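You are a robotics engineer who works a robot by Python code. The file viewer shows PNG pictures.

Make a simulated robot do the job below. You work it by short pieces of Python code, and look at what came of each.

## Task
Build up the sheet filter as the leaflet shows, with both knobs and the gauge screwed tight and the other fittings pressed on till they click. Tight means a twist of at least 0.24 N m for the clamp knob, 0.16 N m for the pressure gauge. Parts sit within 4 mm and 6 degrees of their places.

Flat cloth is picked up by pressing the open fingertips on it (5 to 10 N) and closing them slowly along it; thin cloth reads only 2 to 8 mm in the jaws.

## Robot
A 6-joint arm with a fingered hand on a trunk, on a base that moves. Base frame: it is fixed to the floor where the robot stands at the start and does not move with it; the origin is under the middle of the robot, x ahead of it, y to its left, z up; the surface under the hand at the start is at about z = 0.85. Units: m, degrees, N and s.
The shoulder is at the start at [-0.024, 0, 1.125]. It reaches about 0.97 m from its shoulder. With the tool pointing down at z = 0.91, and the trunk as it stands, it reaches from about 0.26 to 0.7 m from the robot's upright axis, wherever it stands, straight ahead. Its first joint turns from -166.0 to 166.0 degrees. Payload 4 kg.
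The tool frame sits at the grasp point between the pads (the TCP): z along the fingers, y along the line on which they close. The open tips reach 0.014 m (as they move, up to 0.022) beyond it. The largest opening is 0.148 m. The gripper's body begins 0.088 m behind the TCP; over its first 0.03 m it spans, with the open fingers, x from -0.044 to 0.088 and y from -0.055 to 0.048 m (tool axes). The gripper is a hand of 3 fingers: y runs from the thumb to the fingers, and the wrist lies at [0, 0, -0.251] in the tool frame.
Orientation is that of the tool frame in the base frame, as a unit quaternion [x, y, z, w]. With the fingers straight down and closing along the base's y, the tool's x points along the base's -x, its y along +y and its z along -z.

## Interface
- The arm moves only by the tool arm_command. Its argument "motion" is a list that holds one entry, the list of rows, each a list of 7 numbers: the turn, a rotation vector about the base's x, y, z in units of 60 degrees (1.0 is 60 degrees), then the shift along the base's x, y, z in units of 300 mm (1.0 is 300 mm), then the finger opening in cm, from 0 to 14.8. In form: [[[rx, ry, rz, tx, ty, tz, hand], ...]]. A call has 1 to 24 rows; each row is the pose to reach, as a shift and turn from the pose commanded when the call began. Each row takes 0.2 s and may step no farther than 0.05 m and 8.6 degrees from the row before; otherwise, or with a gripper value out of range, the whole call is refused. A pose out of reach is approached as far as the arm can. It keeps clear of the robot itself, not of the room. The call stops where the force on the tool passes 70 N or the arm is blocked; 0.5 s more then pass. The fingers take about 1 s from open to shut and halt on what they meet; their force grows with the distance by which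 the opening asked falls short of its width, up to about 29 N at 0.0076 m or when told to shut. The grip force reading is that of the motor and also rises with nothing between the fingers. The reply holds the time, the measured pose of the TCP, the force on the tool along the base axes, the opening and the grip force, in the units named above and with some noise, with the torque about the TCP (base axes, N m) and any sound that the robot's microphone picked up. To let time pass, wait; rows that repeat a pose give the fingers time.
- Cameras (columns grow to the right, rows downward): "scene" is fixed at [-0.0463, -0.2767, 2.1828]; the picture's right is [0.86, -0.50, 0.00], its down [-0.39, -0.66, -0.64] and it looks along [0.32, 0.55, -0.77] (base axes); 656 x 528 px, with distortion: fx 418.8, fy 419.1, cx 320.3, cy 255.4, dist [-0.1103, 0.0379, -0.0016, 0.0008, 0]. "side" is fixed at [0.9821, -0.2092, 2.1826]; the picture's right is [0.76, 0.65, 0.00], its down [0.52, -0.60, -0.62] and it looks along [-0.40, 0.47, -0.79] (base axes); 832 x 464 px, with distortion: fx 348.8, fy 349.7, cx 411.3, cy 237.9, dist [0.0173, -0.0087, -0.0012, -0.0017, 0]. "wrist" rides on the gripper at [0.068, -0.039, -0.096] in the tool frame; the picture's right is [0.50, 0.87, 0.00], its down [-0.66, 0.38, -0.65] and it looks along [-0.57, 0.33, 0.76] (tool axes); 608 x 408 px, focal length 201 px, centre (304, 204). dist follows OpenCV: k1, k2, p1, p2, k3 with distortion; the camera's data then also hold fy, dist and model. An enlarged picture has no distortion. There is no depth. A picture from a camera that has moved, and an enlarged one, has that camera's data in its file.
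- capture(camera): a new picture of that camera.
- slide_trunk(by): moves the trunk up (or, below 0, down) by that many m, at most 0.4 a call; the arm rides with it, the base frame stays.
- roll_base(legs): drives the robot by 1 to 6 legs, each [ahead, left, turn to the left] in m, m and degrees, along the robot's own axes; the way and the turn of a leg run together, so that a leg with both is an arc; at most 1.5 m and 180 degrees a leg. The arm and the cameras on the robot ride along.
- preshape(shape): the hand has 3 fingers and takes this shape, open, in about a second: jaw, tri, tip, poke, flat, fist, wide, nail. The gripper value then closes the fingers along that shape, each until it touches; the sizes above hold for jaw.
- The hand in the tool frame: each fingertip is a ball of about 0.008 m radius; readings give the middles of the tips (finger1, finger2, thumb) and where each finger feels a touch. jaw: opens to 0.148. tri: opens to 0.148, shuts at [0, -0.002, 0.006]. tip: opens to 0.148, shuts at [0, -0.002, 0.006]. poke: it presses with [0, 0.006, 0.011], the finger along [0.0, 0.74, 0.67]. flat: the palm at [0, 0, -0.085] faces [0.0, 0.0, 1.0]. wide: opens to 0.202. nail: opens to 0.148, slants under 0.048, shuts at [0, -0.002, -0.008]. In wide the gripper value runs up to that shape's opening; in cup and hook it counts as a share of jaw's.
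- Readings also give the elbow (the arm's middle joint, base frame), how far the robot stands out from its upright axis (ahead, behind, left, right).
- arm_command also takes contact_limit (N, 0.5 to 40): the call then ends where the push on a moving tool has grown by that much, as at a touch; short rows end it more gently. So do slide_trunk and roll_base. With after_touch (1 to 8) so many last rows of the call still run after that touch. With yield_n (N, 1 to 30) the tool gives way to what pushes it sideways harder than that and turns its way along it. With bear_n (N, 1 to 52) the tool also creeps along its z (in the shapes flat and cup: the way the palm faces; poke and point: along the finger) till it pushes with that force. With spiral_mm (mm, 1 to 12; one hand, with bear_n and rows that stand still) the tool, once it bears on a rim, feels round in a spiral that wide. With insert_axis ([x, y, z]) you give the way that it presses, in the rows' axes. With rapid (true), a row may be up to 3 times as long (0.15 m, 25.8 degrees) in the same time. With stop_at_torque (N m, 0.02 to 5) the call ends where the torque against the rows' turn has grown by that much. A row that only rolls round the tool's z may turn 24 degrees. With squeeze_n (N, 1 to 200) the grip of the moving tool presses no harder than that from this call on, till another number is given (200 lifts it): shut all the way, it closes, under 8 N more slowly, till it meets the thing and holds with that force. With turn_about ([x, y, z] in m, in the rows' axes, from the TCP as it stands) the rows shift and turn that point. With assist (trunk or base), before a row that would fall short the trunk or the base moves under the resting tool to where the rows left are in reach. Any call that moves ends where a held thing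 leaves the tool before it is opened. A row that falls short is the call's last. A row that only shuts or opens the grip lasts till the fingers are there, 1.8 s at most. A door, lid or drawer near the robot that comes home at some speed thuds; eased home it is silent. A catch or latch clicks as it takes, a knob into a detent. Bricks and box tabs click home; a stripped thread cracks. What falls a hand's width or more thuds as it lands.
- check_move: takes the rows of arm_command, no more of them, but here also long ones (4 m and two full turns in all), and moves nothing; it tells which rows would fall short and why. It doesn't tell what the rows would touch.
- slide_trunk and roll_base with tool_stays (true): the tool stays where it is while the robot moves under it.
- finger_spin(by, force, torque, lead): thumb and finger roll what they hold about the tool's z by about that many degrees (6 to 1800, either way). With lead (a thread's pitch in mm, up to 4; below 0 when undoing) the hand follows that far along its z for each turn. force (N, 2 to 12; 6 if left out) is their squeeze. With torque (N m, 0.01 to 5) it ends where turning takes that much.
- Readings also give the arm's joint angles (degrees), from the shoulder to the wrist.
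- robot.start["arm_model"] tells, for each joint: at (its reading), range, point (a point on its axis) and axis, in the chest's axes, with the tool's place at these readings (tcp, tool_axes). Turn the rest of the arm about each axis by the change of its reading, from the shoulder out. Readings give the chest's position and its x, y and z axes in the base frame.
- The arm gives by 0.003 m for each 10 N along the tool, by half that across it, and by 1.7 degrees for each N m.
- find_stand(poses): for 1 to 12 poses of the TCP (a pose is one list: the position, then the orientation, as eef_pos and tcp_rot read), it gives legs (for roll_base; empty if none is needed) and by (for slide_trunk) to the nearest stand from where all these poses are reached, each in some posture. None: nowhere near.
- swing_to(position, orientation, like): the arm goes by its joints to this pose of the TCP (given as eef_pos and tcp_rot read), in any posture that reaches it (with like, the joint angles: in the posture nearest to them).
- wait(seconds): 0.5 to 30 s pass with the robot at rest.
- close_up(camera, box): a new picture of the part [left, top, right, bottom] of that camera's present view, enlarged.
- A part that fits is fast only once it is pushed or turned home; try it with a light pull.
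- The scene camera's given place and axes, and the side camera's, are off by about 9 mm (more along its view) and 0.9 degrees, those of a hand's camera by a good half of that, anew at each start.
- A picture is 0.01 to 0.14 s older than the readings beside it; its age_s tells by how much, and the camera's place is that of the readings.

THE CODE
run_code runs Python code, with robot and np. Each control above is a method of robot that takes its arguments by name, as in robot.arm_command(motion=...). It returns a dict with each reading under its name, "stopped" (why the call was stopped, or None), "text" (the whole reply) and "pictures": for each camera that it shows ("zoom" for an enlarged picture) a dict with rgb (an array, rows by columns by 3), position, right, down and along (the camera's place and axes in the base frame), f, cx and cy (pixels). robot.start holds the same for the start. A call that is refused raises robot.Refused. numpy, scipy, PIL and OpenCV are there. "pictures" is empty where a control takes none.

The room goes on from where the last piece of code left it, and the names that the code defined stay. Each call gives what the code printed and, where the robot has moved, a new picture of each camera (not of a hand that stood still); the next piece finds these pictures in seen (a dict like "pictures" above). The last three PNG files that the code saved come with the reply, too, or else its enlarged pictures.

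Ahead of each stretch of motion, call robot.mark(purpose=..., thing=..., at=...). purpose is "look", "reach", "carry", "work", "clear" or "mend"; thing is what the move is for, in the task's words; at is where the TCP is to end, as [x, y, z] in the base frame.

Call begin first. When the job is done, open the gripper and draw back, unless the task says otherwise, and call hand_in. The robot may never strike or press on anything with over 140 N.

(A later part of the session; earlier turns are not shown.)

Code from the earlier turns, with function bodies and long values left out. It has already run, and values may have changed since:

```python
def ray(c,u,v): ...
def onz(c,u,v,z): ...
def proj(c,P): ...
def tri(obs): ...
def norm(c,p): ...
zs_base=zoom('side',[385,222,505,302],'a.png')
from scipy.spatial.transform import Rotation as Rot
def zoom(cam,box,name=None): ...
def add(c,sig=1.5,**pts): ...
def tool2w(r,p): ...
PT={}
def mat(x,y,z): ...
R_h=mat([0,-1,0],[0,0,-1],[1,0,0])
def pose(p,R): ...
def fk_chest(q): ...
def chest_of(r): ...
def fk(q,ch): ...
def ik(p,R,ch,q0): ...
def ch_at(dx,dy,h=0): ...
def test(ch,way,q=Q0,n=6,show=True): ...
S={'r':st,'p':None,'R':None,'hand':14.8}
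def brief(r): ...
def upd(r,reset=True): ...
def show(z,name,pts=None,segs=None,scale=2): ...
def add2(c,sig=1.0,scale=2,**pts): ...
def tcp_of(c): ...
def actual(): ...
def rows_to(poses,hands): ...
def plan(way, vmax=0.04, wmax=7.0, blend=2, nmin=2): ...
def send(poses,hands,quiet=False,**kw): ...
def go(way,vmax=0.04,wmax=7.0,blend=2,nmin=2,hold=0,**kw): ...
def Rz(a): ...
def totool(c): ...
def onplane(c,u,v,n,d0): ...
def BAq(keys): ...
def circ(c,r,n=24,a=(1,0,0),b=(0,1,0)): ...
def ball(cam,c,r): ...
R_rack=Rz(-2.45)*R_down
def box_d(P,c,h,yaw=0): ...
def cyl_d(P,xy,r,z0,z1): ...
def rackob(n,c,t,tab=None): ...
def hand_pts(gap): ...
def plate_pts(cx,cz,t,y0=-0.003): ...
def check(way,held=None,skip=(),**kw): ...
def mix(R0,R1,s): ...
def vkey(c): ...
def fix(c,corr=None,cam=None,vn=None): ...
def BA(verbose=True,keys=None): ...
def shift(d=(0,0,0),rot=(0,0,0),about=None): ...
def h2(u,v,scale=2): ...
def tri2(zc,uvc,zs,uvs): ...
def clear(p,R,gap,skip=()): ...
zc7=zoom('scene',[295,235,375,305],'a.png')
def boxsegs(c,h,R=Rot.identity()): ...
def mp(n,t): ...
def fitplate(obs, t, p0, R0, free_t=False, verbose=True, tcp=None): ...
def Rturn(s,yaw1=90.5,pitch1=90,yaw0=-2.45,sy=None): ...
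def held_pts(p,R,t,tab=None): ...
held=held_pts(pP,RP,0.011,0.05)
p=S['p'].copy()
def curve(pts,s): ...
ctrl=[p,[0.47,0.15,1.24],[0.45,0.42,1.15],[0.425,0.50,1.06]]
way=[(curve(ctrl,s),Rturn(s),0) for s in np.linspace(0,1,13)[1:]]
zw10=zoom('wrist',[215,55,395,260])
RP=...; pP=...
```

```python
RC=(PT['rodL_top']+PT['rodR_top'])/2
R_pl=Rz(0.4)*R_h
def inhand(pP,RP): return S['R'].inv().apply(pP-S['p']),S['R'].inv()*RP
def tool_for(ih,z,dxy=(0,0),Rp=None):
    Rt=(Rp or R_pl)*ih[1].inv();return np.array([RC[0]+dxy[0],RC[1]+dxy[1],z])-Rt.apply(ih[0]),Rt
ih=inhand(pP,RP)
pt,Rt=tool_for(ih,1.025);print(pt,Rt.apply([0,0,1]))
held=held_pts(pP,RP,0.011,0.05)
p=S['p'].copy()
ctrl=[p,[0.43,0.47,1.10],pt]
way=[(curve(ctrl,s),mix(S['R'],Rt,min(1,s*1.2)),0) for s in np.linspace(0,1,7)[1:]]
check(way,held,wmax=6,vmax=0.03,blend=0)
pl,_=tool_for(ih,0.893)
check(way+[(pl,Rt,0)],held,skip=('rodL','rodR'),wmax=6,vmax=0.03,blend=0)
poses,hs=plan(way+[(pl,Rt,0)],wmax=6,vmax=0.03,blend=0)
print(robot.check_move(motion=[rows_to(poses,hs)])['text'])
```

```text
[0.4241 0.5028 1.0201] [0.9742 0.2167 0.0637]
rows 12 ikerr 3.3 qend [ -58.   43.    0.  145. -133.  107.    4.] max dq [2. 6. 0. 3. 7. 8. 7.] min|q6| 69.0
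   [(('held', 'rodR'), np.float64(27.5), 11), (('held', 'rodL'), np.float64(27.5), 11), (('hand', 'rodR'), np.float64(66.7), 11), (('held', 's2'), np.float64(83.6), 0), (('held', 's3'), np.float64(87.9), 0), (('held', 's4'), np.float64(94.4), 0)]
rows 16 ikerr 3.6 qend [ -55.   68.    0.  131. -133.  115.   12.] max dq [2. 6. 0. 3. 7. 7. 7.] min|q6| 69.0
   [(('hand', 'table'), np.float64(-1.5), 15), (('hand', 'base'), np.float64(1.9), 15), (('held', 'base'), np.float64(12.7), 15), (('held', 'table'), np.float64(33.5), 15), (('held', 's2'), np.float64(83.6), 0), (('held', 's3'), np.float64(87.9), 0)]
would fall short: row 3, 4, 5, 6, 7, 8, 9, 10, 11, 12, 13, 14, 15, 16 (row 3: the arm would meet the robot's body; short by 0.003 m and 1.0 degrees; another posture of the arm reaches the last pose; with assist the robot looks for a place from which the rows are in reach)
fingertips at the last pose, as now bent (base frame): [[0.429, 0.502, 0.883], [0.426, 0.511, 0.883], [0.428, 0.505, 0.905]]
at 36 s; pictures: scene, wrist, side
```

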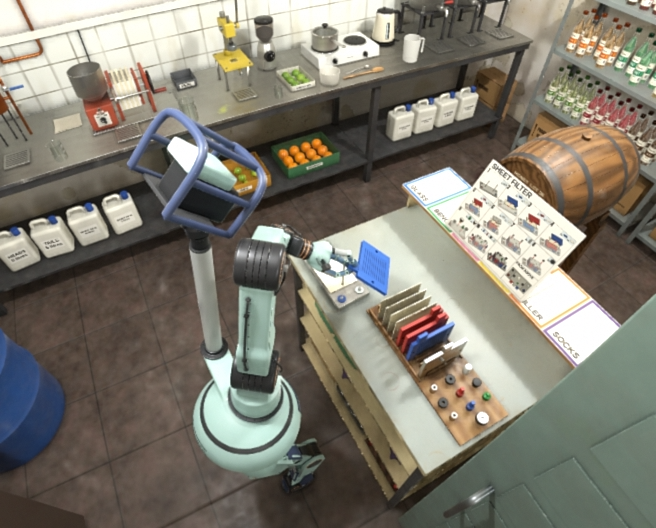

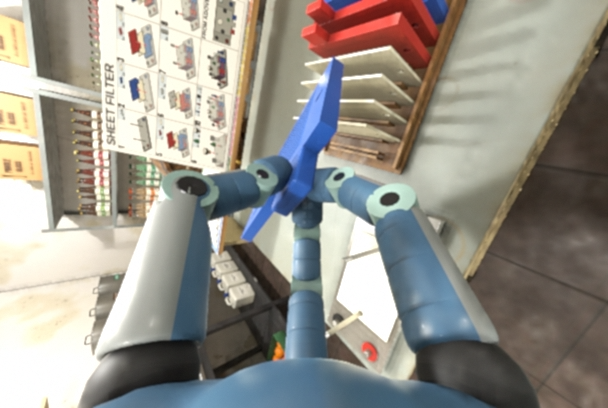

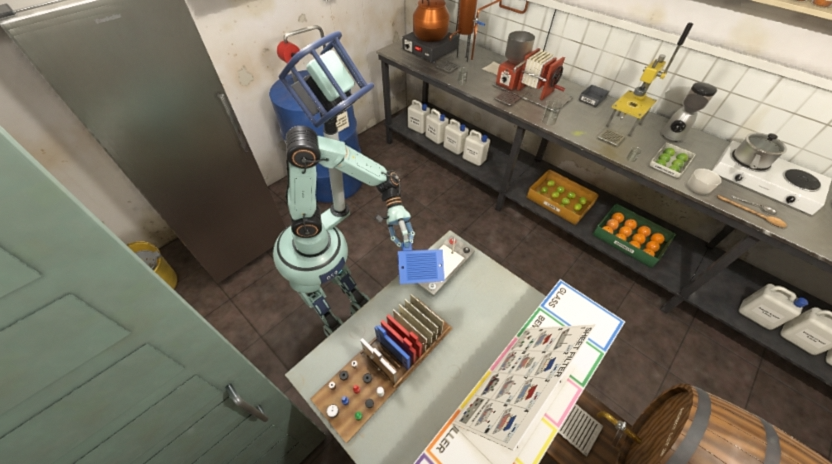

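```python
for sxy in [(0.074,0.14),(0.06,0.12),(0.074,0.10)]:
    print(sxy);ch=ch_at(*sxy)
    ways=[]
    for yaw,tabx in ((12,0.05),(20,0.05),(-15,-0.05)):
        Rt_=Rz(yaw)*Rot.from_euler('y',-5,degrees=True)*R_h
        for z in (1.02,0.89): ways.append((np.array([RC[0]-0.083,RC[1]-tabx,z]),Rt_))
    test(ch,ways,q=np.array([-58,43,0,135,-133,100,4.]),n=2)
    test(ch,[([0.665,0.172,1.0],R_rack),([0.62,0.172,1.18],R_rack),([0.62,0.296,1.12],R_rack)],n=2)
```

```text
(0.074, 0.14)
   [0.4218 0.5072 1.02  ] [ -65.   45.    0.  132. -127.  101.   -4.] 0.0 elbow [0.2  0.41 1.34]
   [0.4218 0.5072 0.89  ] [ -63.   67.    0.  120. -128.  107.    4.] 0.0 elbow [0.23 0.46 1.21]
   [0.4218 0.5072 1.02  ] [ -61.   45.    0.  137. -139.  103.   -2.] 0.0 elbow [0.22 0.4  1.34]
   [0.4218 0.5072 0.89  ] [ -59.   67.    0.  124. -139.  111.    5.] 0.0 elbow [0.25 0.45 1.21]
   [0.4218 0.6072 1.02  ] [-75.  58.   0.  90. -97. 100. -30.] 0.0 elbow [0.16 0.47 1.28]
   [0.4218 0.6072 0.89  ] [-73.  75.   0.  79. -97. 100. -24.] 0.0 elbow [0.17 0.5  1.17]
   [0.665 0.172 1.   ] [ -3.  37.   0.  71.  -0.  64. -84.] 0.0 elbow [0.34 0.15 1.37]
   [0.62  0.172 1.18 ] [ -3.  23.   0.  65.  -0.  84. -84.] 0.0 elbow [0.27 0.15 1.43]
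   [0.62  0.296 1.12 ] [-16.  28.   0.  68.  -2.  77. -71.] 0.0 elbow [0.29 0.2  1.41]
(0.06, 0.12)
   [0.4218 0.5072 1.02  ] [ -65.   46.    0.  128. -128.   99.   -7.] 0.0 elbow [0.19 0.39 1.34]
   [0.4218 0.5072 0.89  ] [ -62.   67.    0.  116. -129.  104.    1.] 0.0 elbow [0.21 0.44 1.21]
   [0.4218 0.5072 1.02  ] [ -61.   45.    0.  133. -140.  100.   -4.] 0.0 elbow [0.21 0.37 1.34]
   [0.4218 0.5072 0.89  ] [ -59.   67.    0.  121. -141.  108.    2.] 0.0 elbow [0.24 0.43 1.21]
   [0.4218 0.6072 1.02  ] [-74.  60.   0.  85. -98.  99. -34.] 0.0 elbow [0.15 0.45 1.26]
   [0.4218 0.6072 0.89  ] [-72.  77.   0.  73. -98.  99. -28.] 0.0 elbow [0.16 0.48 1.15]
   [0.665 0.172 1.   ] [ -5.  39.   0.  66.  -1.  67. -82.] 0.0 elbow [0.33 0.14 1.35]
   [0.62  0.172 1.18 ] [ -5.  26.   0.  60.  -1.  86. -82.] 0.0 elbow [0.27 0.14 1.41]
   [0.62  0.296 1.12 ] [-18.  31.   0.  61.  -2.  80. -70.] 0.0 elbow [0.29 0.19 1.39]
(0.074, 0.1)
   [0.4218 0.5072 1.02  ] [ -68.   47.    0.  126. -125.   98.   -8.] 0.0 elbow [0.19 0.38 1.34]
   [0.4218 0.5072 0.89  ] [ -66.   67.    0.  114. -126.  103.   -0.] 0.0 elbow [0.21 0.43 1.21]
   [0.4218 0.5072 1.02  ] [ -64.   45.    0.  130. -136.   99.   -6.] 0.0 elbow [0.21 0.37 1.34]
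   [0.4218 0.5072 0.89  ] [ -62.   67.    0.  119. -137.  106.    1.] 0.0 elbow [0.23 0.42 1.21]
   [0.4218 0.6072 1.02  ] [-76.  62.   0.  80. -97. 100. -36.] 0.0 elbow [0.15 0.44 1.25]
   [0.4218 0.6072 0.89  ] [-74.  79.   0.  68. -97. 100. -31.] 0.0 elbow [0.16 0.46 1.14]
   [0.665 0.172 1.   ] [ -7.  37.   0.  70.  -1.  65. -80.] 0.0 elbow [0.34 0.13 1.36]
   [0.62  0.172 1.18 ] [ -8.  24.   0.  64.  -1.  85. -80.] 0.0 elbow [0.28 0.13 1.42]
   [0.62  0.296 1.12 ] [-20.  30.   0.  64.  -3.  79. -67.] 0.0 elbow [0.29 0.18 1.4 ]
at 36 s; pictures: none, as the robot has not moved
```

```python
r=robot.roll_base(legs=[[0.0,-0.105,0]],tool_stays=True);S['r']=r;brief(r)
pa,Ra=actual();print(pa-S['p'],(Ra*S['R'].inv()).as_rotvec(degrees=True))
zw10=zoom('wrist',[215,55,395,260]);show(zw10,'a.png')
```

```text
t: 37.4 | eef_pos: [0.4498, 0.3723, 1.1435] | tcp_rot: [-0.431, 0.752, -0.434, 0.246] | wrist_force: [0.1, 1.2, -2.1] | torque: [-0.05, 0.14, -0.01] | finger_gap: 0.0157 | gripper_force: 28.9 | fingertips: [[0.0028, 0.0044, 0.0035], [-0.0066, 0.0049, 0.0029], [0.0003, -0.0171, 0.0051]] | touch: [-, -, [-0.0004, -0.0121, 0.0041]] | joint angles: [-57.5, 5.5, 0.0, 125.4, -74.0, 72.2, -48.4] | robot x, y, heading: [0.071, 0.1771, 0.1] | cut short: leg 1
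[ 0.      0.0006 -0.0008] [-0.1203  0.1516 -0.1031]
at 37 s; pictures: scene, wrist, side, a.png
```

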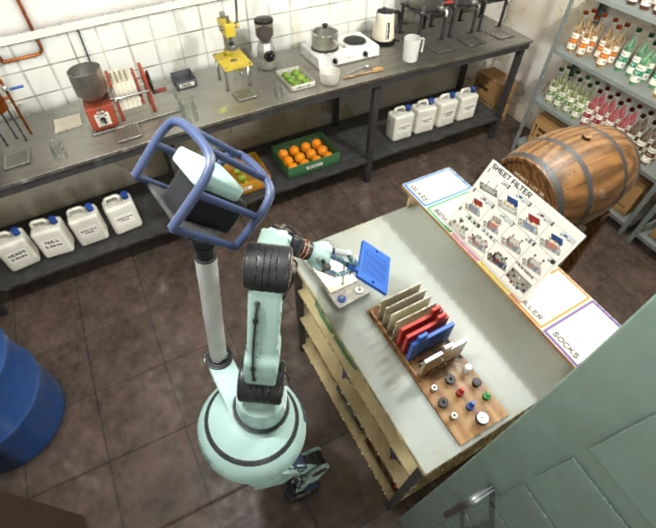

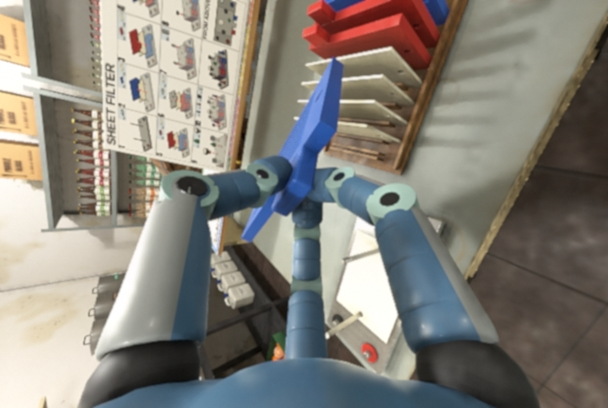

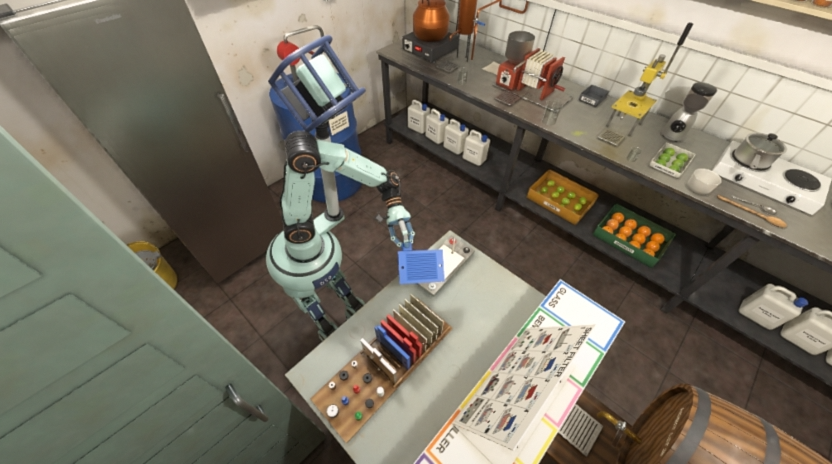

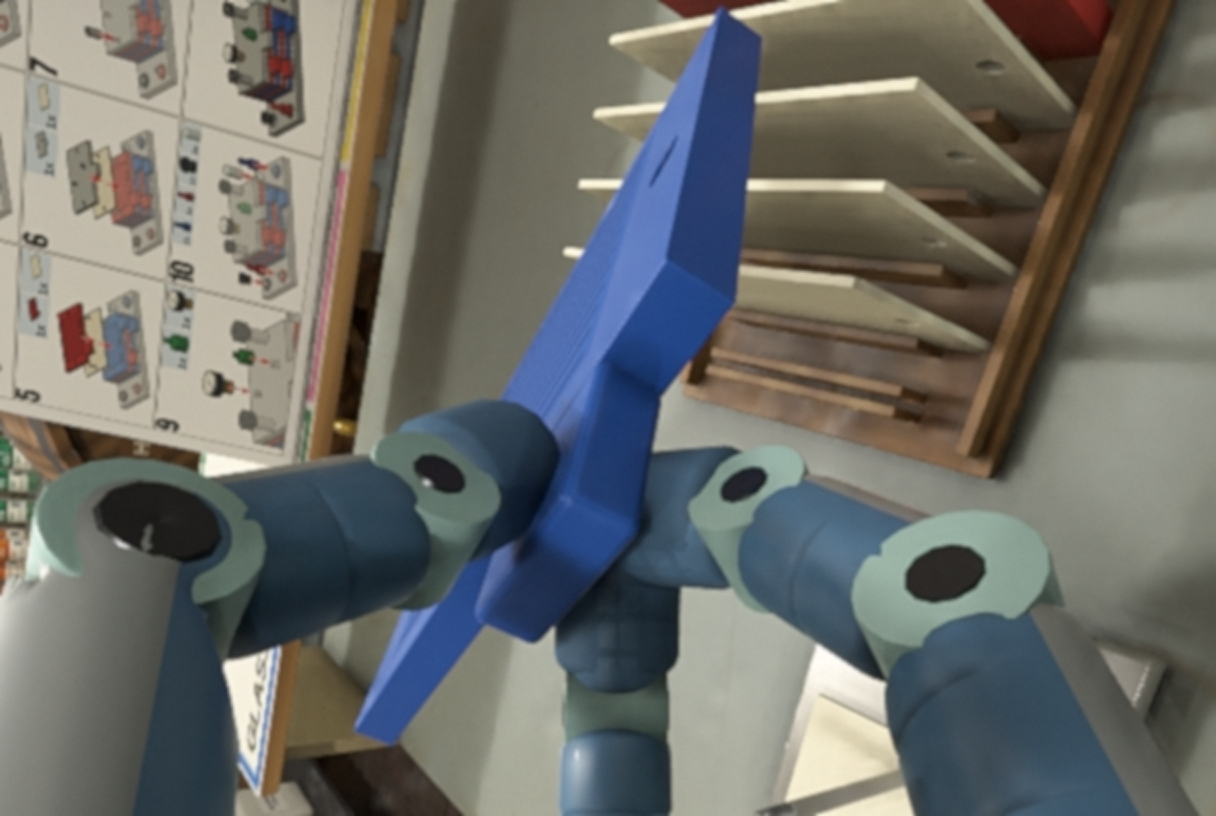

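```python
print(r['text'])
def cm(way,**kw):
    poses,hs=plan(way,**kw)
    rows=rows_to(poses,hs)
    if len(rows)>24: rows=[rows[int(round(i))] for i in np.linspace(0,len(rows)-1,24)]
    print(robot.check_move(motion=[rows])['text'].split('\nfingertips')[0])
p=S['p'].copy()
for mid,k in (([0.43,0.47,1.10],1.2),([0.46,0.46,1.07],1.2),([0.47,0.46,1.06],1.0)):
    ctrl=[p,mid,pt]
    way=[(curve(ctrl,s),mix(S['R'],Rt,min(1,s*k)),0) for s in np.linspace(0,1,7)[1:]]
    check(way,held,wmax=6,vmax=0.03,blend=0)
    cm(way+[(pl,Rt,0)],wmax=6,vmax=0.03,blend=0)
```

```text
t: 37.4
eef_pos: [0.4498, 0.3723, 1.1435]
tcp_rot: [-0.431, 0.752, -0.434, 0.246]
wrist_force: [0.1, 1.2, -2.1]
torque: [-0.05, 0.14, -0.01]
finger_gap: 0.0157
gripper_force: 28.9
shape: jaw
fingertips: [[0.0028, 0.0044, 0.0035], [-0.0066, 0.0049, 0.0029], [0.0003, -0.0171, 0.0051]]
touch: [-, -, [-0.0004, -0.0121, 0.0041]]
joint angles: [-57.5, 5.5, 0.0, 125.4, -74.0, 72.2, -48.4]
elbow: [0.1371, 0.2401, 1.4861]
trunk travel left (down, up): [-0.275, 0.042]
robot x, y, heading: [0.071, 0.1771, 0.1]
stands out: [0.401, 0.278, 0.368, 0.26]
chest position: [0.02, 0.1811, 1.13]
chest axes: [[0.9912, -0.0001, -0.1324], [0.0, 1.0, -0.0006], [0.1324, 0.0006, 0.9912]]
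cut short: leg 1
rows 12 ikerr 0.0 qend [ -62.   44.    0.  140. -131.  103.    1.] max dq [2. 5. 0. 3. 6. 7. 6.] min|q6| 72.0
   [(('held', 'rodR'), np.float64(27.5), 11), (('held', 'rodL'), np.float64(27.5), 11), (('hand', 'rodR'), np.float64(66.7), 11), (('held', 's2'), np.float64(83.6), 0), (('held', 's3'), np.float64(87.9), 0), (('held', 's4'), np.float64(94.4), 0)]
would fall short: row 1, 2, 3, 4, 5, 6, 7, 8, 9, 10, 11, 12, 13, 14, 15, 16 (row 1: the arm would meet the robot's body; short by 0.003 m and 1.0 degrees; another posture of the arm reaches the last pose; with assist the robot looks for a place from which the rows are in reach)
rows 12 ikerr 0.0 qend [ -62.   44.    0.  140. -131.  103.    1.] max dq [2. 5. 0. 3. 7. 7. 7.] min|q6| 71.0
   [(('held', 'rodR'), np.float64(27.5), 11), (('held', 'rodL'), np.float64(27.5), 11), (('hand', 'rodR'), np.float64(64.3), 10), (('held', 's2'), np.float64(74.9), 3), (('held', 's3'), np.float64(82.7), 2), (('held', 's4'), np.float64(92.7), 1)]
would fall short: row 2, 3, 4, 5, 6, 7, 8, 9, 10, 11, 12, 13, 14, 15, 16 (row 2: the arm would meet the robot's body; short by 0.018 m and 5.0 degrees; another posture of the arm reaches the last pose; with assist the robot looks for a place from which the rows are in reach)
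rows 11 ikerr 0.0 qend [ -62.   44.    0.  140. -131.  103.    1.] max dq [1. 5. 0. 2. 7. 6. 7.] min|q6| 71.0
   [(('held', 'rodR'), np.float64(27.5), 10), (('held', 'rodL'), np.float64(27.5), 10), (('hand', 'rodR'), np.float64(61.7), 8), (('held', 's2'), np.float64(67.0), 3), (('held', 's3'), np.float64(78.0), 2), (('held', 's4'), np.float64(90.7), 1)]
would fall short: row 1, 2, 3, 4, 5, 6, 7, 8, 9, 10, 11, 12, 13, 14, 15 (row 1: the arm would meet the robot's body; short by 0.004 m and 1.0 degrees; another posture of the arm reaches the last pose; with assist the robot looks for a place from which the rows are in reach)
at 37 s; pictures: scene, wrist, side
```

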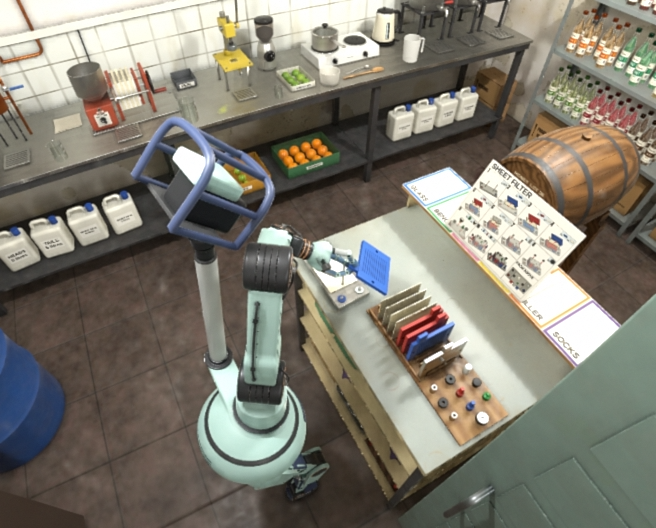

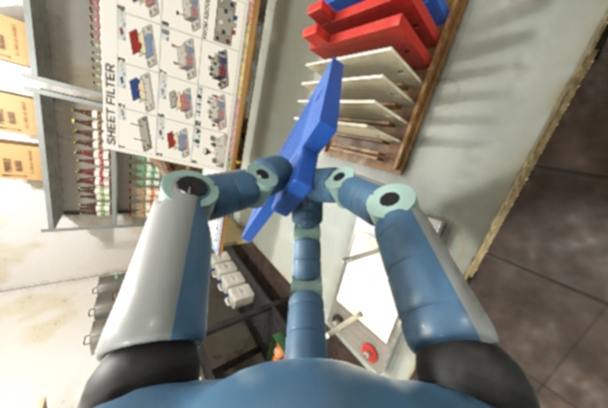

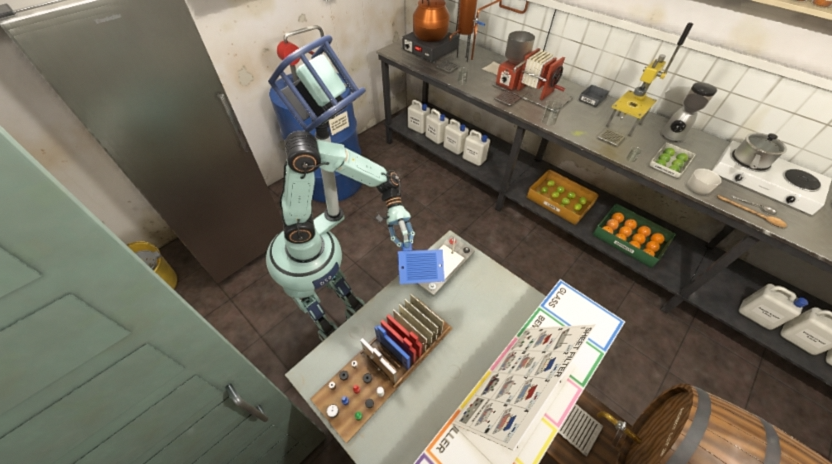

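```python
def jway(pt,Rt,lead={},n=12,hand=0,qg=None,q0=None,p0=None,R0=None):
    ch=chest_of(S['r']);p0=S['p'] if p0 is None else p0;R0=S['R'] if R0 is None else R0
    qa,_=ik(p0,R0,ch,np.array(S['r']['joint angles']) if q0 is None else q0)
    qb,e=ik(np.array(pt),Rt,ch,qa if qg is None else qg)
    out=[]
    for s in np.linspace(0,1,n+1)[1:]:
        w=np.array([s**lead.get(i,1) if lead.get(i,1)>=1 else 1-(1-s)**(1/lead[i]) for i in range(7)])
        p,R,_=fk(qa+(qb-qa)*w,ch);out.append((p,Rot.from_matrix(R),hand))
    out[-1]=(np.array(pt),Rt,hand)
    return out
for lead in ({},{0:2},{0:2,1:0.8}):
    way=jway(pt,Rt,lead)
    check(way,held,wmax=6,vmax=0.03,blend=0)
    cm(way+[(pl,Rt,0)],wmax=6,vmax=0.03,blend=0)
    print([ (w[0].round(2).tolist(),w[1].inv().apply([0,0,-1]).round(2).tolist()) for w in way[1::3]])
```

```text
rows 12 ikerr 0.0 qend [ -62.   44.    0.  140. -131.  103.    1.] max dq [0. 4. 0. 1. 6. 3. 5.] min|q6| 73.0
   [(('held', 'rodR'), np.float64(27.5), 11), (('held', 'rodL'), np.float64(27.5), 11), (('hand', 'rodR'), np.float64(62.4), 9), (('held', 's2'), np.float64(83.8), 0), (('held', 's3'), np.float64(88.4), 0), (('held', 's4'), np.float64(94.5), 0)]
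would fall short: row 2, 3, 4, 5, 6, 7, 8, 9, 10, 11, 12, 13, 14, 15, 16, 17 (row 2: the arm would meet the robot's body; short by 0.009 m and 5.0 degrees; another posture of the arm reaches the last pose; with assist the robot looks for a place from which the rows are in reach)
[([0.46, 0.37, 1.13], [-0.04, 0.94, 0.35]), ([0.47, 0.4, 1.11], [-0.06, 0.99, 0.14]), ([0.46, 0.44, 1.08], [-0.06, 1.0, -0.01]), ([0.44, 0.49, 1.04], [-0.02, 1.0, -0.06])]
rows 13 ikerr 0.0 qend [ -62.   44.    0.  140. -131.  103.    1.] max dq [1. 4. 0. 1. 5. 3. 5.] min|q6| 73.0
   [(('held', 'rodR'), np.float64(27.5), 12), (('held', 'rodL'), np.float64(27.5), 12), (('hand', 'rodR'), np.float64(60.7), 10), (('held', 's2'), np.float64(83.7), 0), (('held', 's3'), np.float64(88.2), 0), (('held', 's4'), np.float64(94.3), 0)]
would fall short: row 2, 3, 4, 5, 6, 7, 8, 9, 10, 11, 12, 13, 14, 15, 16, 17 (row 2: the arm would meet the robot's body; short by 0.01 m and 5.0 degrees; another posture of the arm reaches the last pose; with assist the robot looks for a place from which the rows are in reach)
[([0.46, 0.37, 1.13], [-0.04, 0.94, 0.35]), ([0.47, 0.39, 1.11], [-0.06, 0.99, 0.14]), ([0.47, 0.43, 1.08], [-0.06, 1.0, -0.01]), ([0.44, 0.49, 1.04], [-0.03, 1.0, -0.06])]
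rows 13 ikerr 0.0 qend [ -62.   44.    0.  140. -131.  103.    1.] max dq [1. 4. 0. 1. 5. 3. 5.] min|q6| 73.0
   [(('held', 'rodL'), np.float64(26.3), 11), (('held', 'rodR'), np.float64(27.5), 12), (('hand', 'rodR'), np.float64(52.7), 9), (('held', 's2'), np.float64(80.8), 1), (('held', 's3'), np.float64(86.2), 1), (('held', 's4'), np.float64(91.8), 1)]
would fall short: row 2, 3, 4, 5, 6, 7, 8, 9, 10, 11, 12, 13, 14, 15, 16, 17 (row 2: the arm would meet the robot's body; short by 0.014 m and 6.0 degrees; another posture of the arm reaches the last pose; with assist the robot looks for a place from which the rows are in reach)
[([0.46, 0.37, 1.12], [-0.07, 0.93, 0.35]), ([0.47, 0.39, 1.09], [-0.11, 0.98, 0.15]), ([0.47, 0.43, 1.06], [-0.11, 0.99, 0.01]), ([0.44, 0.49, 1.03], [-0.05, 1.0, -0.05])]
at 37 s; pictures: scene, wrist, side
```

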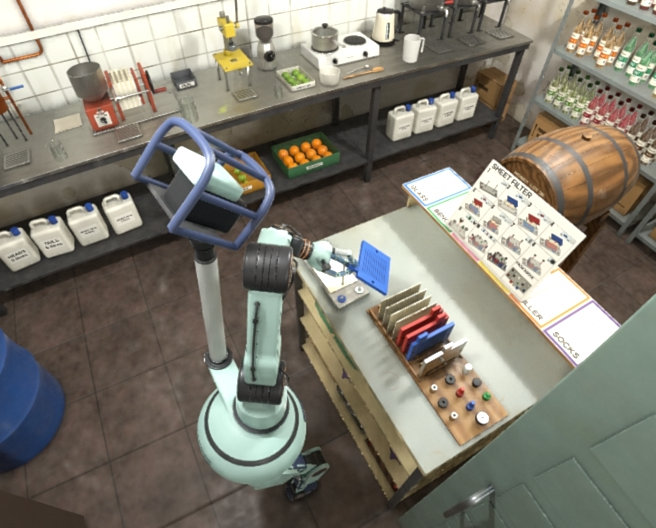

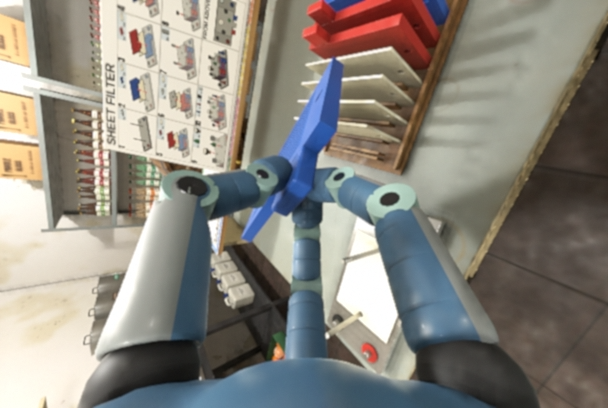

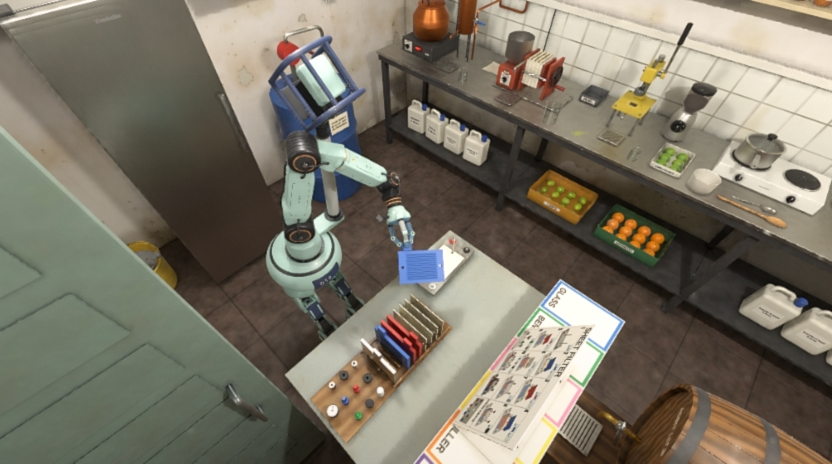

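```python
def jway(pt,Rt,lead={},n=12,hand=0,qg=None,bump={},p0=None,R0=None,q0=None):
    ch=chest_of(S['r']);p0=S['p'] if p0 is None else p0;R0=S['R'] if R0 is None else R0
    qa,_=ik(p0,R0,ch,np.array(S['r']['joint angles']) if q0 is None else q0)
    qb,e=ik(np.array(pt),Rt,ch,qa if qg is None else qg)
    out=[]
    for s in np.linspace(0,1,n+1)[1:]:
        w=np.array([s**lead.get(i,1) if lead.get(i,1)>=1 else 1-(1-s)**(1/lead[i]) for i in range(7)])
        q=qa+(qb-qa)*w+np.array([bump.get(i,0) for i in range(7)])*np.sin(np.pi*s**0.7)
        p,R,_=fk(q,ch);out.append((p,Rot.from_matrix(R),hand))
    out[-1]=(np.array(pt),Rt,hand)
    return out
def cm(way,**kw):
    poses,hs=plan(way,**kw)
    rows=rows_to(poses,hs)
    if len(rows)>24: rows=[rows[int(round(i))] for i in np.linspace(0,len(rows)-1,24)]
    t=robot.check_move(motion=[rows])['text'].split('\nfingertips')[0];print(t[:200]);return t.startswith('every')
for b in (4,7,10):
    way=jway(pt,Rt,{1:1.3},bump={0:b})
    check(way,held,wmax=6,vmax=0.03,blend=0)
    cm(way+[(pl,Rt,0)],wmax=6,vmax=0.03,blend=0)
    print([ (w[0].round(2).tolist(),w[1].inv().apply([0,0,-1]).round(2).tolist()) for w in way[1::3]])
```

```text
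rows 13 ikerr 0.0 qend [ -62.   44.    0.  140. -131.  103.    1.] max dq [1. 4. 0. 1. 6. 3. 5.] min|q6| 73.0
   [(('held', 'rodR'), np.float64(27.5), 12), (('held', 'rodL'), np.float64(27.5), 12), (('hand', 'rodR'), np.float64(62.3), 11), (('held', 's2'), np.float64(85.2), 0), (('held', 's3'), np.float64(89.6), 0), (('held', 's4'), np.float64(95.2), 0)]
every row is in reach
[([0.47, 0.35, 1.15], [0.0, 0.94, 0.34]), ([0.49, 0.37, 1.13], [-0.01, 0.99, 0.12]), ([0.48, 0.42, 1.1], [-0.02, 1.0, -0.03]), ([0.44, 0.48, 1.04], [-0.01, 1.0, -0.07])]
rows 14 ikerr 0.0 qend [ -62.   44.    0.  140. -131.  103.    1.] max dq [2. 4. 0. 1. 6. 3. 5.] min|q6| 73.0
   [(('held', 'rodR'), np.float64(27.5), 13), (('held', 'rodL'), np.float64(27.5), 13), (('hand', 'rodR'), np.float64(60.5), 11), (('held', 's2'), np.float64(84.4), 0), (('held', 's3'), np.float64(88.9), 0), (('held', 's4'), np.float64(94.5), 0)]
every row is in reach
[([0.48, 0.33, 1.15], [-0.0, 0.94, 0.34]), ([0.5, 0.34, 1.13], [-0.01, 0.99, 0.12]), ([0.49, 0.4, 1.1], [-0.02, 1.0, -0.03]), ([0.45, 0.48, 1.04], [-0.01, 1.0, -0.07])]
rows 15 ikerr 0.0 qend [ -62.   44.    0.  140. -131.  103.    1.] max dq [3. 4. 0. 1. 6. 3. 5.] min|q6| 72.0
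   [(('held', 'rodR'), np.float64(27.5), 14), (('held', 'rodL'), np.float64(27.5), 14), (('hand', 'rodR'), np.float64(59.0), 12), (('held', 's2'), np.float64(83.8), 0), (('held', 's3'), np.float64(88.3), 0), (('held', 's4'), np.float64(94.0), 0)]
every row is in reach
[([0.48, 0.32, 1.15], [-0.01, 0.94, 0.34]), ([0.5, 0.32, 1.13], [-0.02, 0.99, 0.12]), ([0.5, 0.39, 1.1], [-0.03, 1.0, -0.03]), ([0.45, 0.48, 1.04], [-0.02, 1.0, -0.07])]
at 37 s; pictures: scene, wrist, side
```

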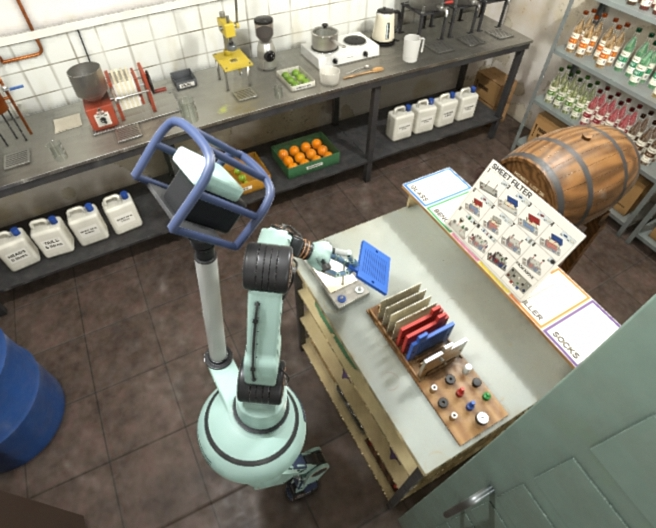

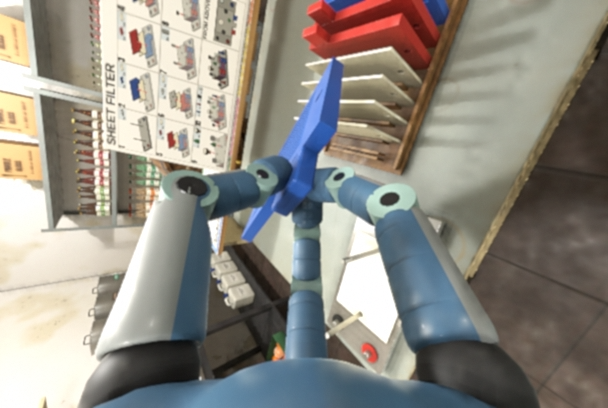

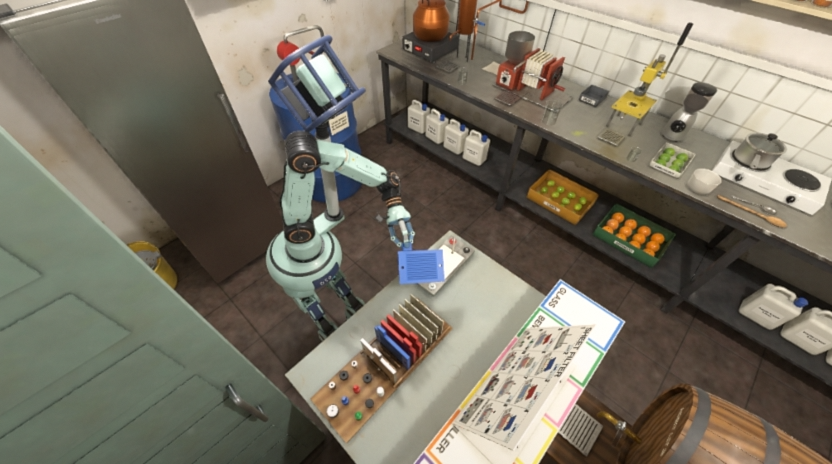

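```python
way=jway(pt,Rt,{1:1.3},bump={0:5})
r=go(way,wmax=6,vmax=0.025,blend=0,hold=1)
def look3(wbox=[215,30,440,260]):
    zw=zoom('wrist',wbox);zc=zoom('scene',[300,218,375,288]);zs=zoom('side',[412,218,482,280])
    return zw,zc,zs
zw,zc,zs=look3([215,45,395,260]);show(zw,'a.png');show(zc,'b.png');show(zs,'c.png')
```

```text
t: 40.5 | eef_pos: [0.4239, 0.5051, 1.0206] | tcp_rot: [-0.535, 0.428, -0.458, 0.566] | wrist_force: [0.1, 0.4, -1.8] | torque: [-0.09, 0.16, 0.06] | finger_gap: 0.0158 | gripper_force: 28.8 | fingertips: [[0.0028, 0.0044, 0.0035], [-0.0062, 0.0056, 0.0033], [0.0003, -0.0171, 0.0051]] | touch: [-, -, [0.0007, -0.0126, 0.0039]] | joint angles: [-61.9, 43.6, 0.0, 138.9, -130.4, 102.5, -0.2] | joints allow a turn about the tool's z of: [170.0, -170.0] | robot x, y, heading: [0.071, 0.1769, 0.1]
  actual [0.424  0.5037 1.0202] err mm [-0.1  0.9  0.2] deg [-0.36  0.08 -0.15] stopped: None
at 40 s; pictures: scene, wrist, side, a.png, b.png, c.png
```

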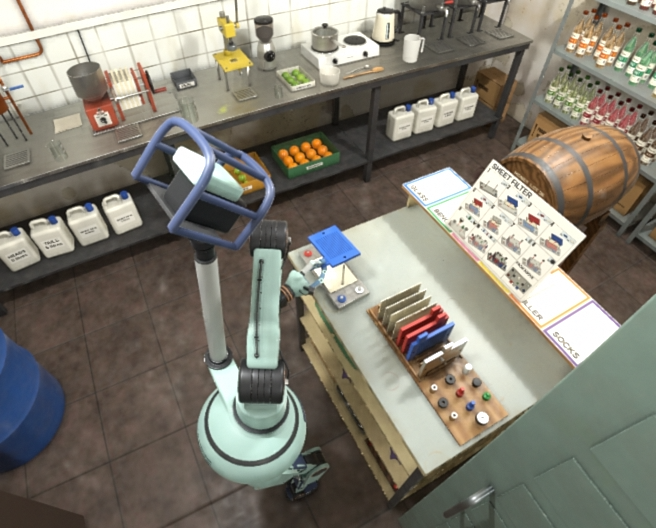

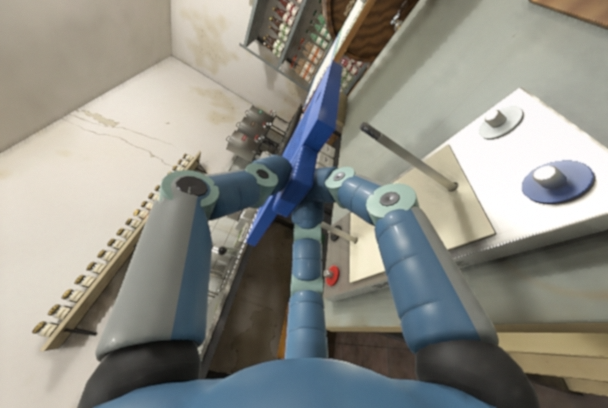

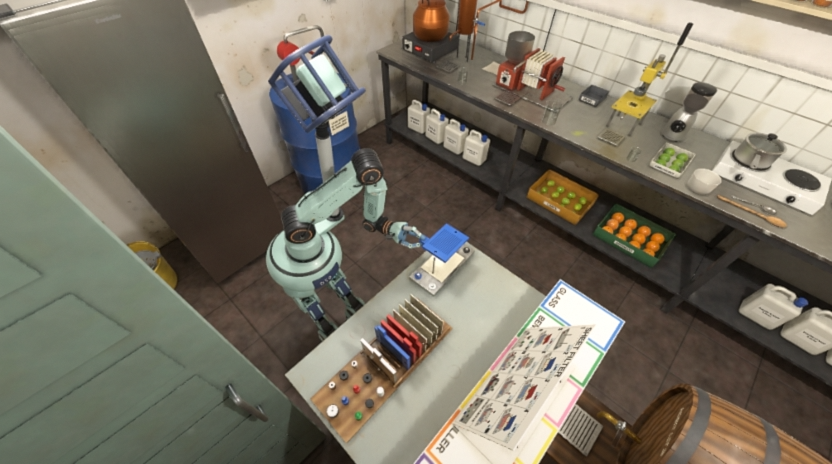

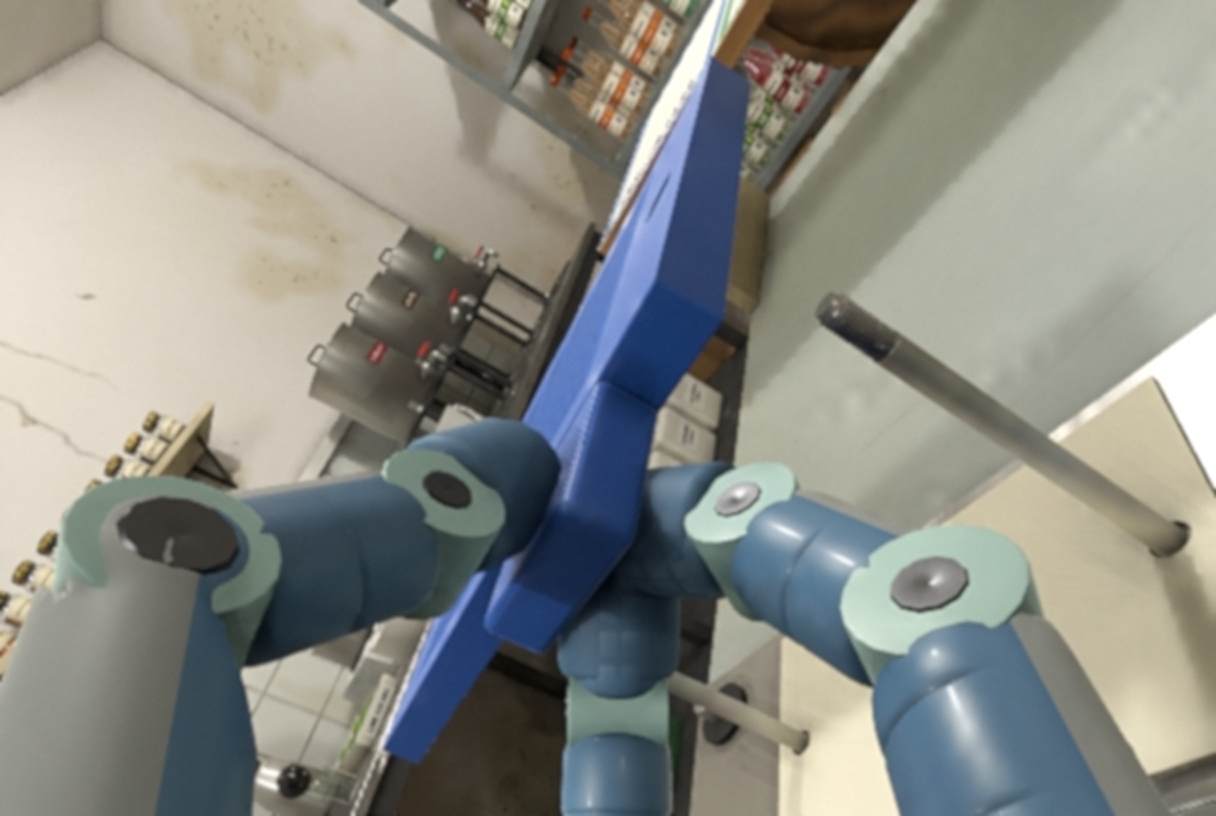

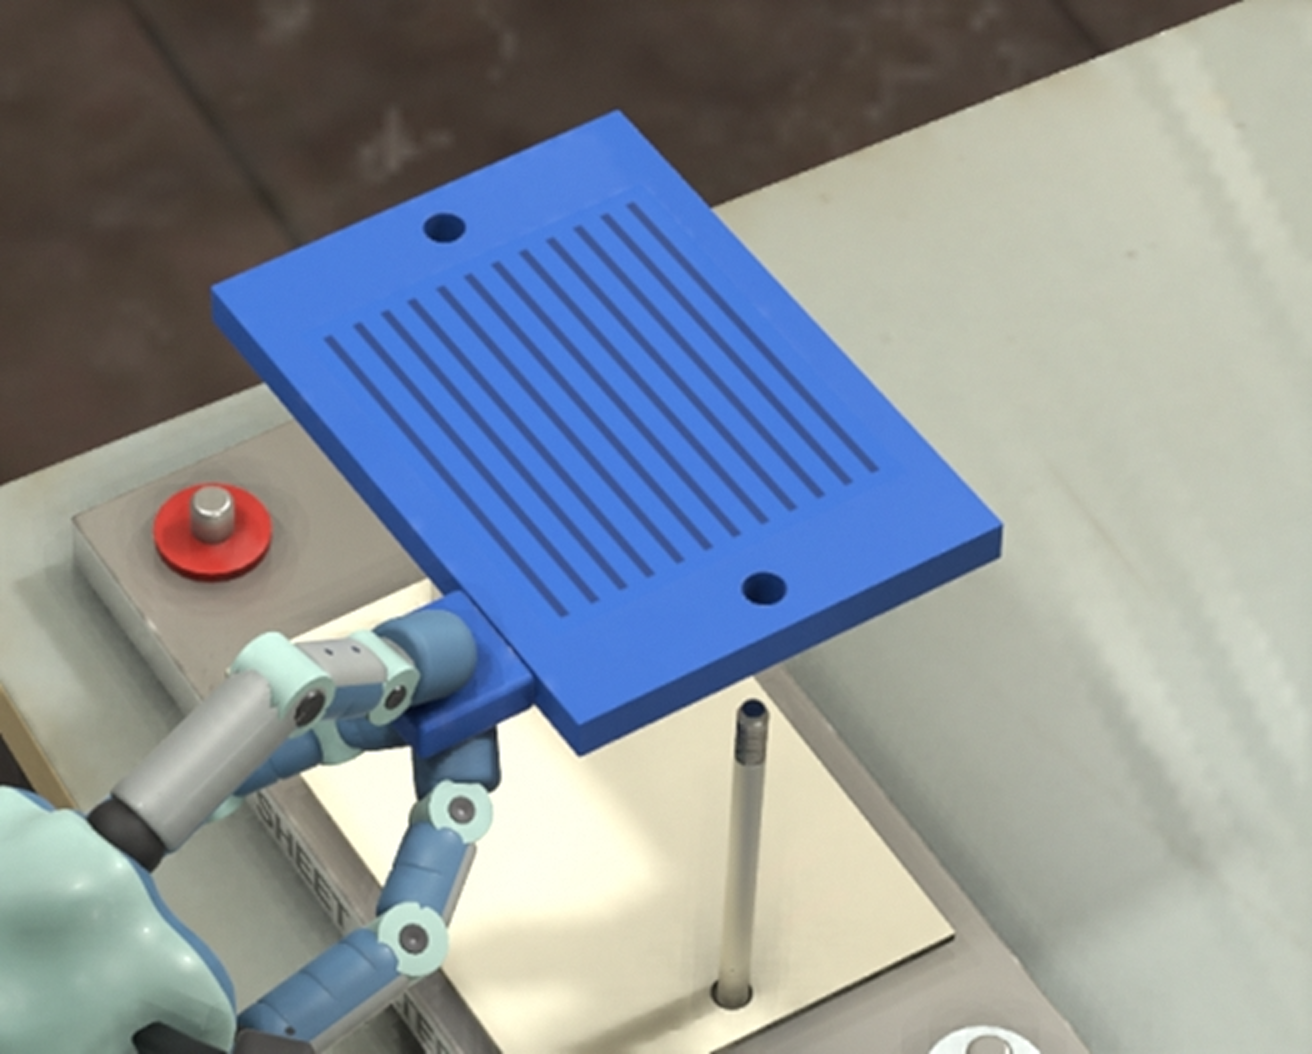

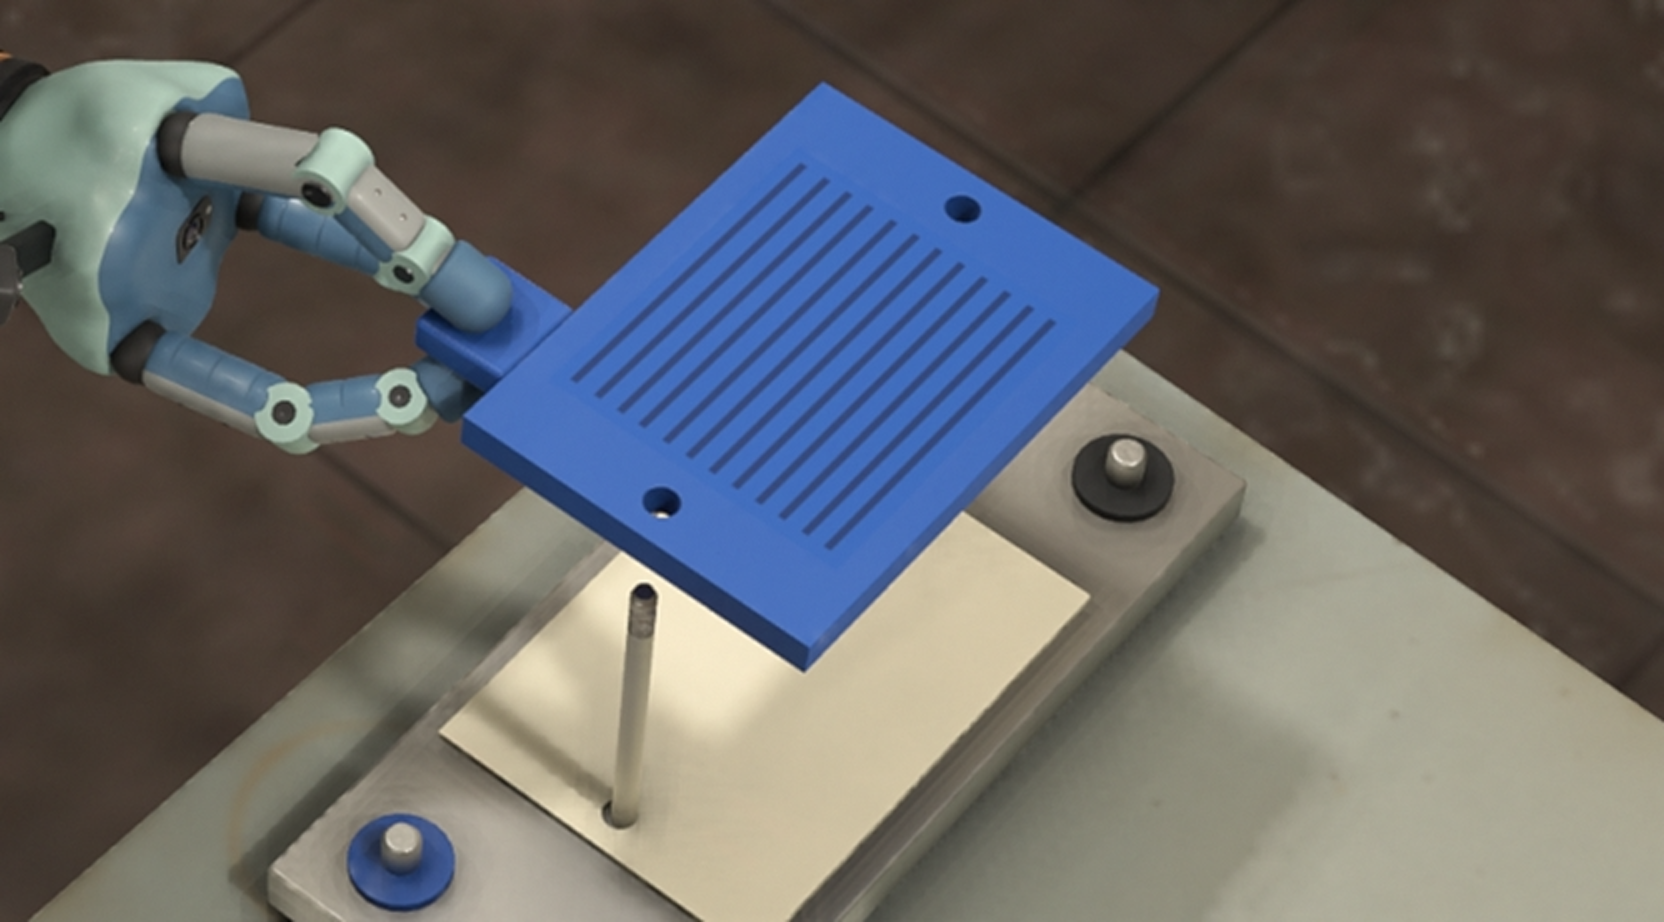

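```python
rR,e=tri2(zc,(752,708),zs,(644,592));print('rodR',rR,e,PT['rodR_top'])
rL,e=tri([(fix(zc7),242,35),(fix(zs_base),472,89)]);print('rodL',rL,e,PT['rodL_top'])
def report(pP,RP,t):
    for n,k in (('hRb','rodR_top'),('hLb','rodL_top')): print('  ',n,'minus rod mm',((pP+RP.apply(mp(n,t))-PT[k])*1e3).round(1))
    print('   tilt deg',(RP*R_pl.inv()).as_rotvec(degrees=True).round(2))
TP=0.0112
pP,RP=fitplate([(zw,dict(FRt=(657,279),FRb=(722,321),BRt=(712,57),BRb=(748,80),FLt=(385,749),FLb=(419,764),hRt=(660,199))),
(zc,dict(FRt=(579,723),FRb=(580,755),FLt=(211,287),BLt=(618,109),BRt=(1002,523),BRb=(1001,555),hRt=(763,588),hLt=(444,228))),
(zs,dict(FRt=(464,415),FRb=(462,440),FLt=(823,82),BLt=(1159,290),BRt=(807,648),BRb=(804,672),hRt=(661,502),hLt=(963,209)))],TP,np.array([*RC[:2],1.025]),R_pl,True)
report(pP,RP,TP)
```

```text
rodR [0.5054 0.4857 0.9914] [np.float64(0.00035514353686956664), np.float64(0.00035514353686952446)] [0.5053 0.4854 0.9916]
rodL [0.5044 0.6291 0.9903] [np.float64(8.482847022959374e-05), np.float64(8.482847022973104e-05)] [0.5042 0.6289 0.9915]
centre [0.5057 0.5589 1.0241] t 0.011065157401406088 rms 0.73 max 2.6 slack [-0.3 -0.8 -1.2]
 in tool mm [-37.1   1.8  91.9] rot deg [-4.78 11.18 -3.52]
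   hRb minus rod mm [ 1.9  1.6 31. ]
   hLb minus rod mm [-0.2  1.4 22.9]
   tilt deg [-3.26  0.78  0.85]
at 40 s; pictures: none, as the robot has not moved
```

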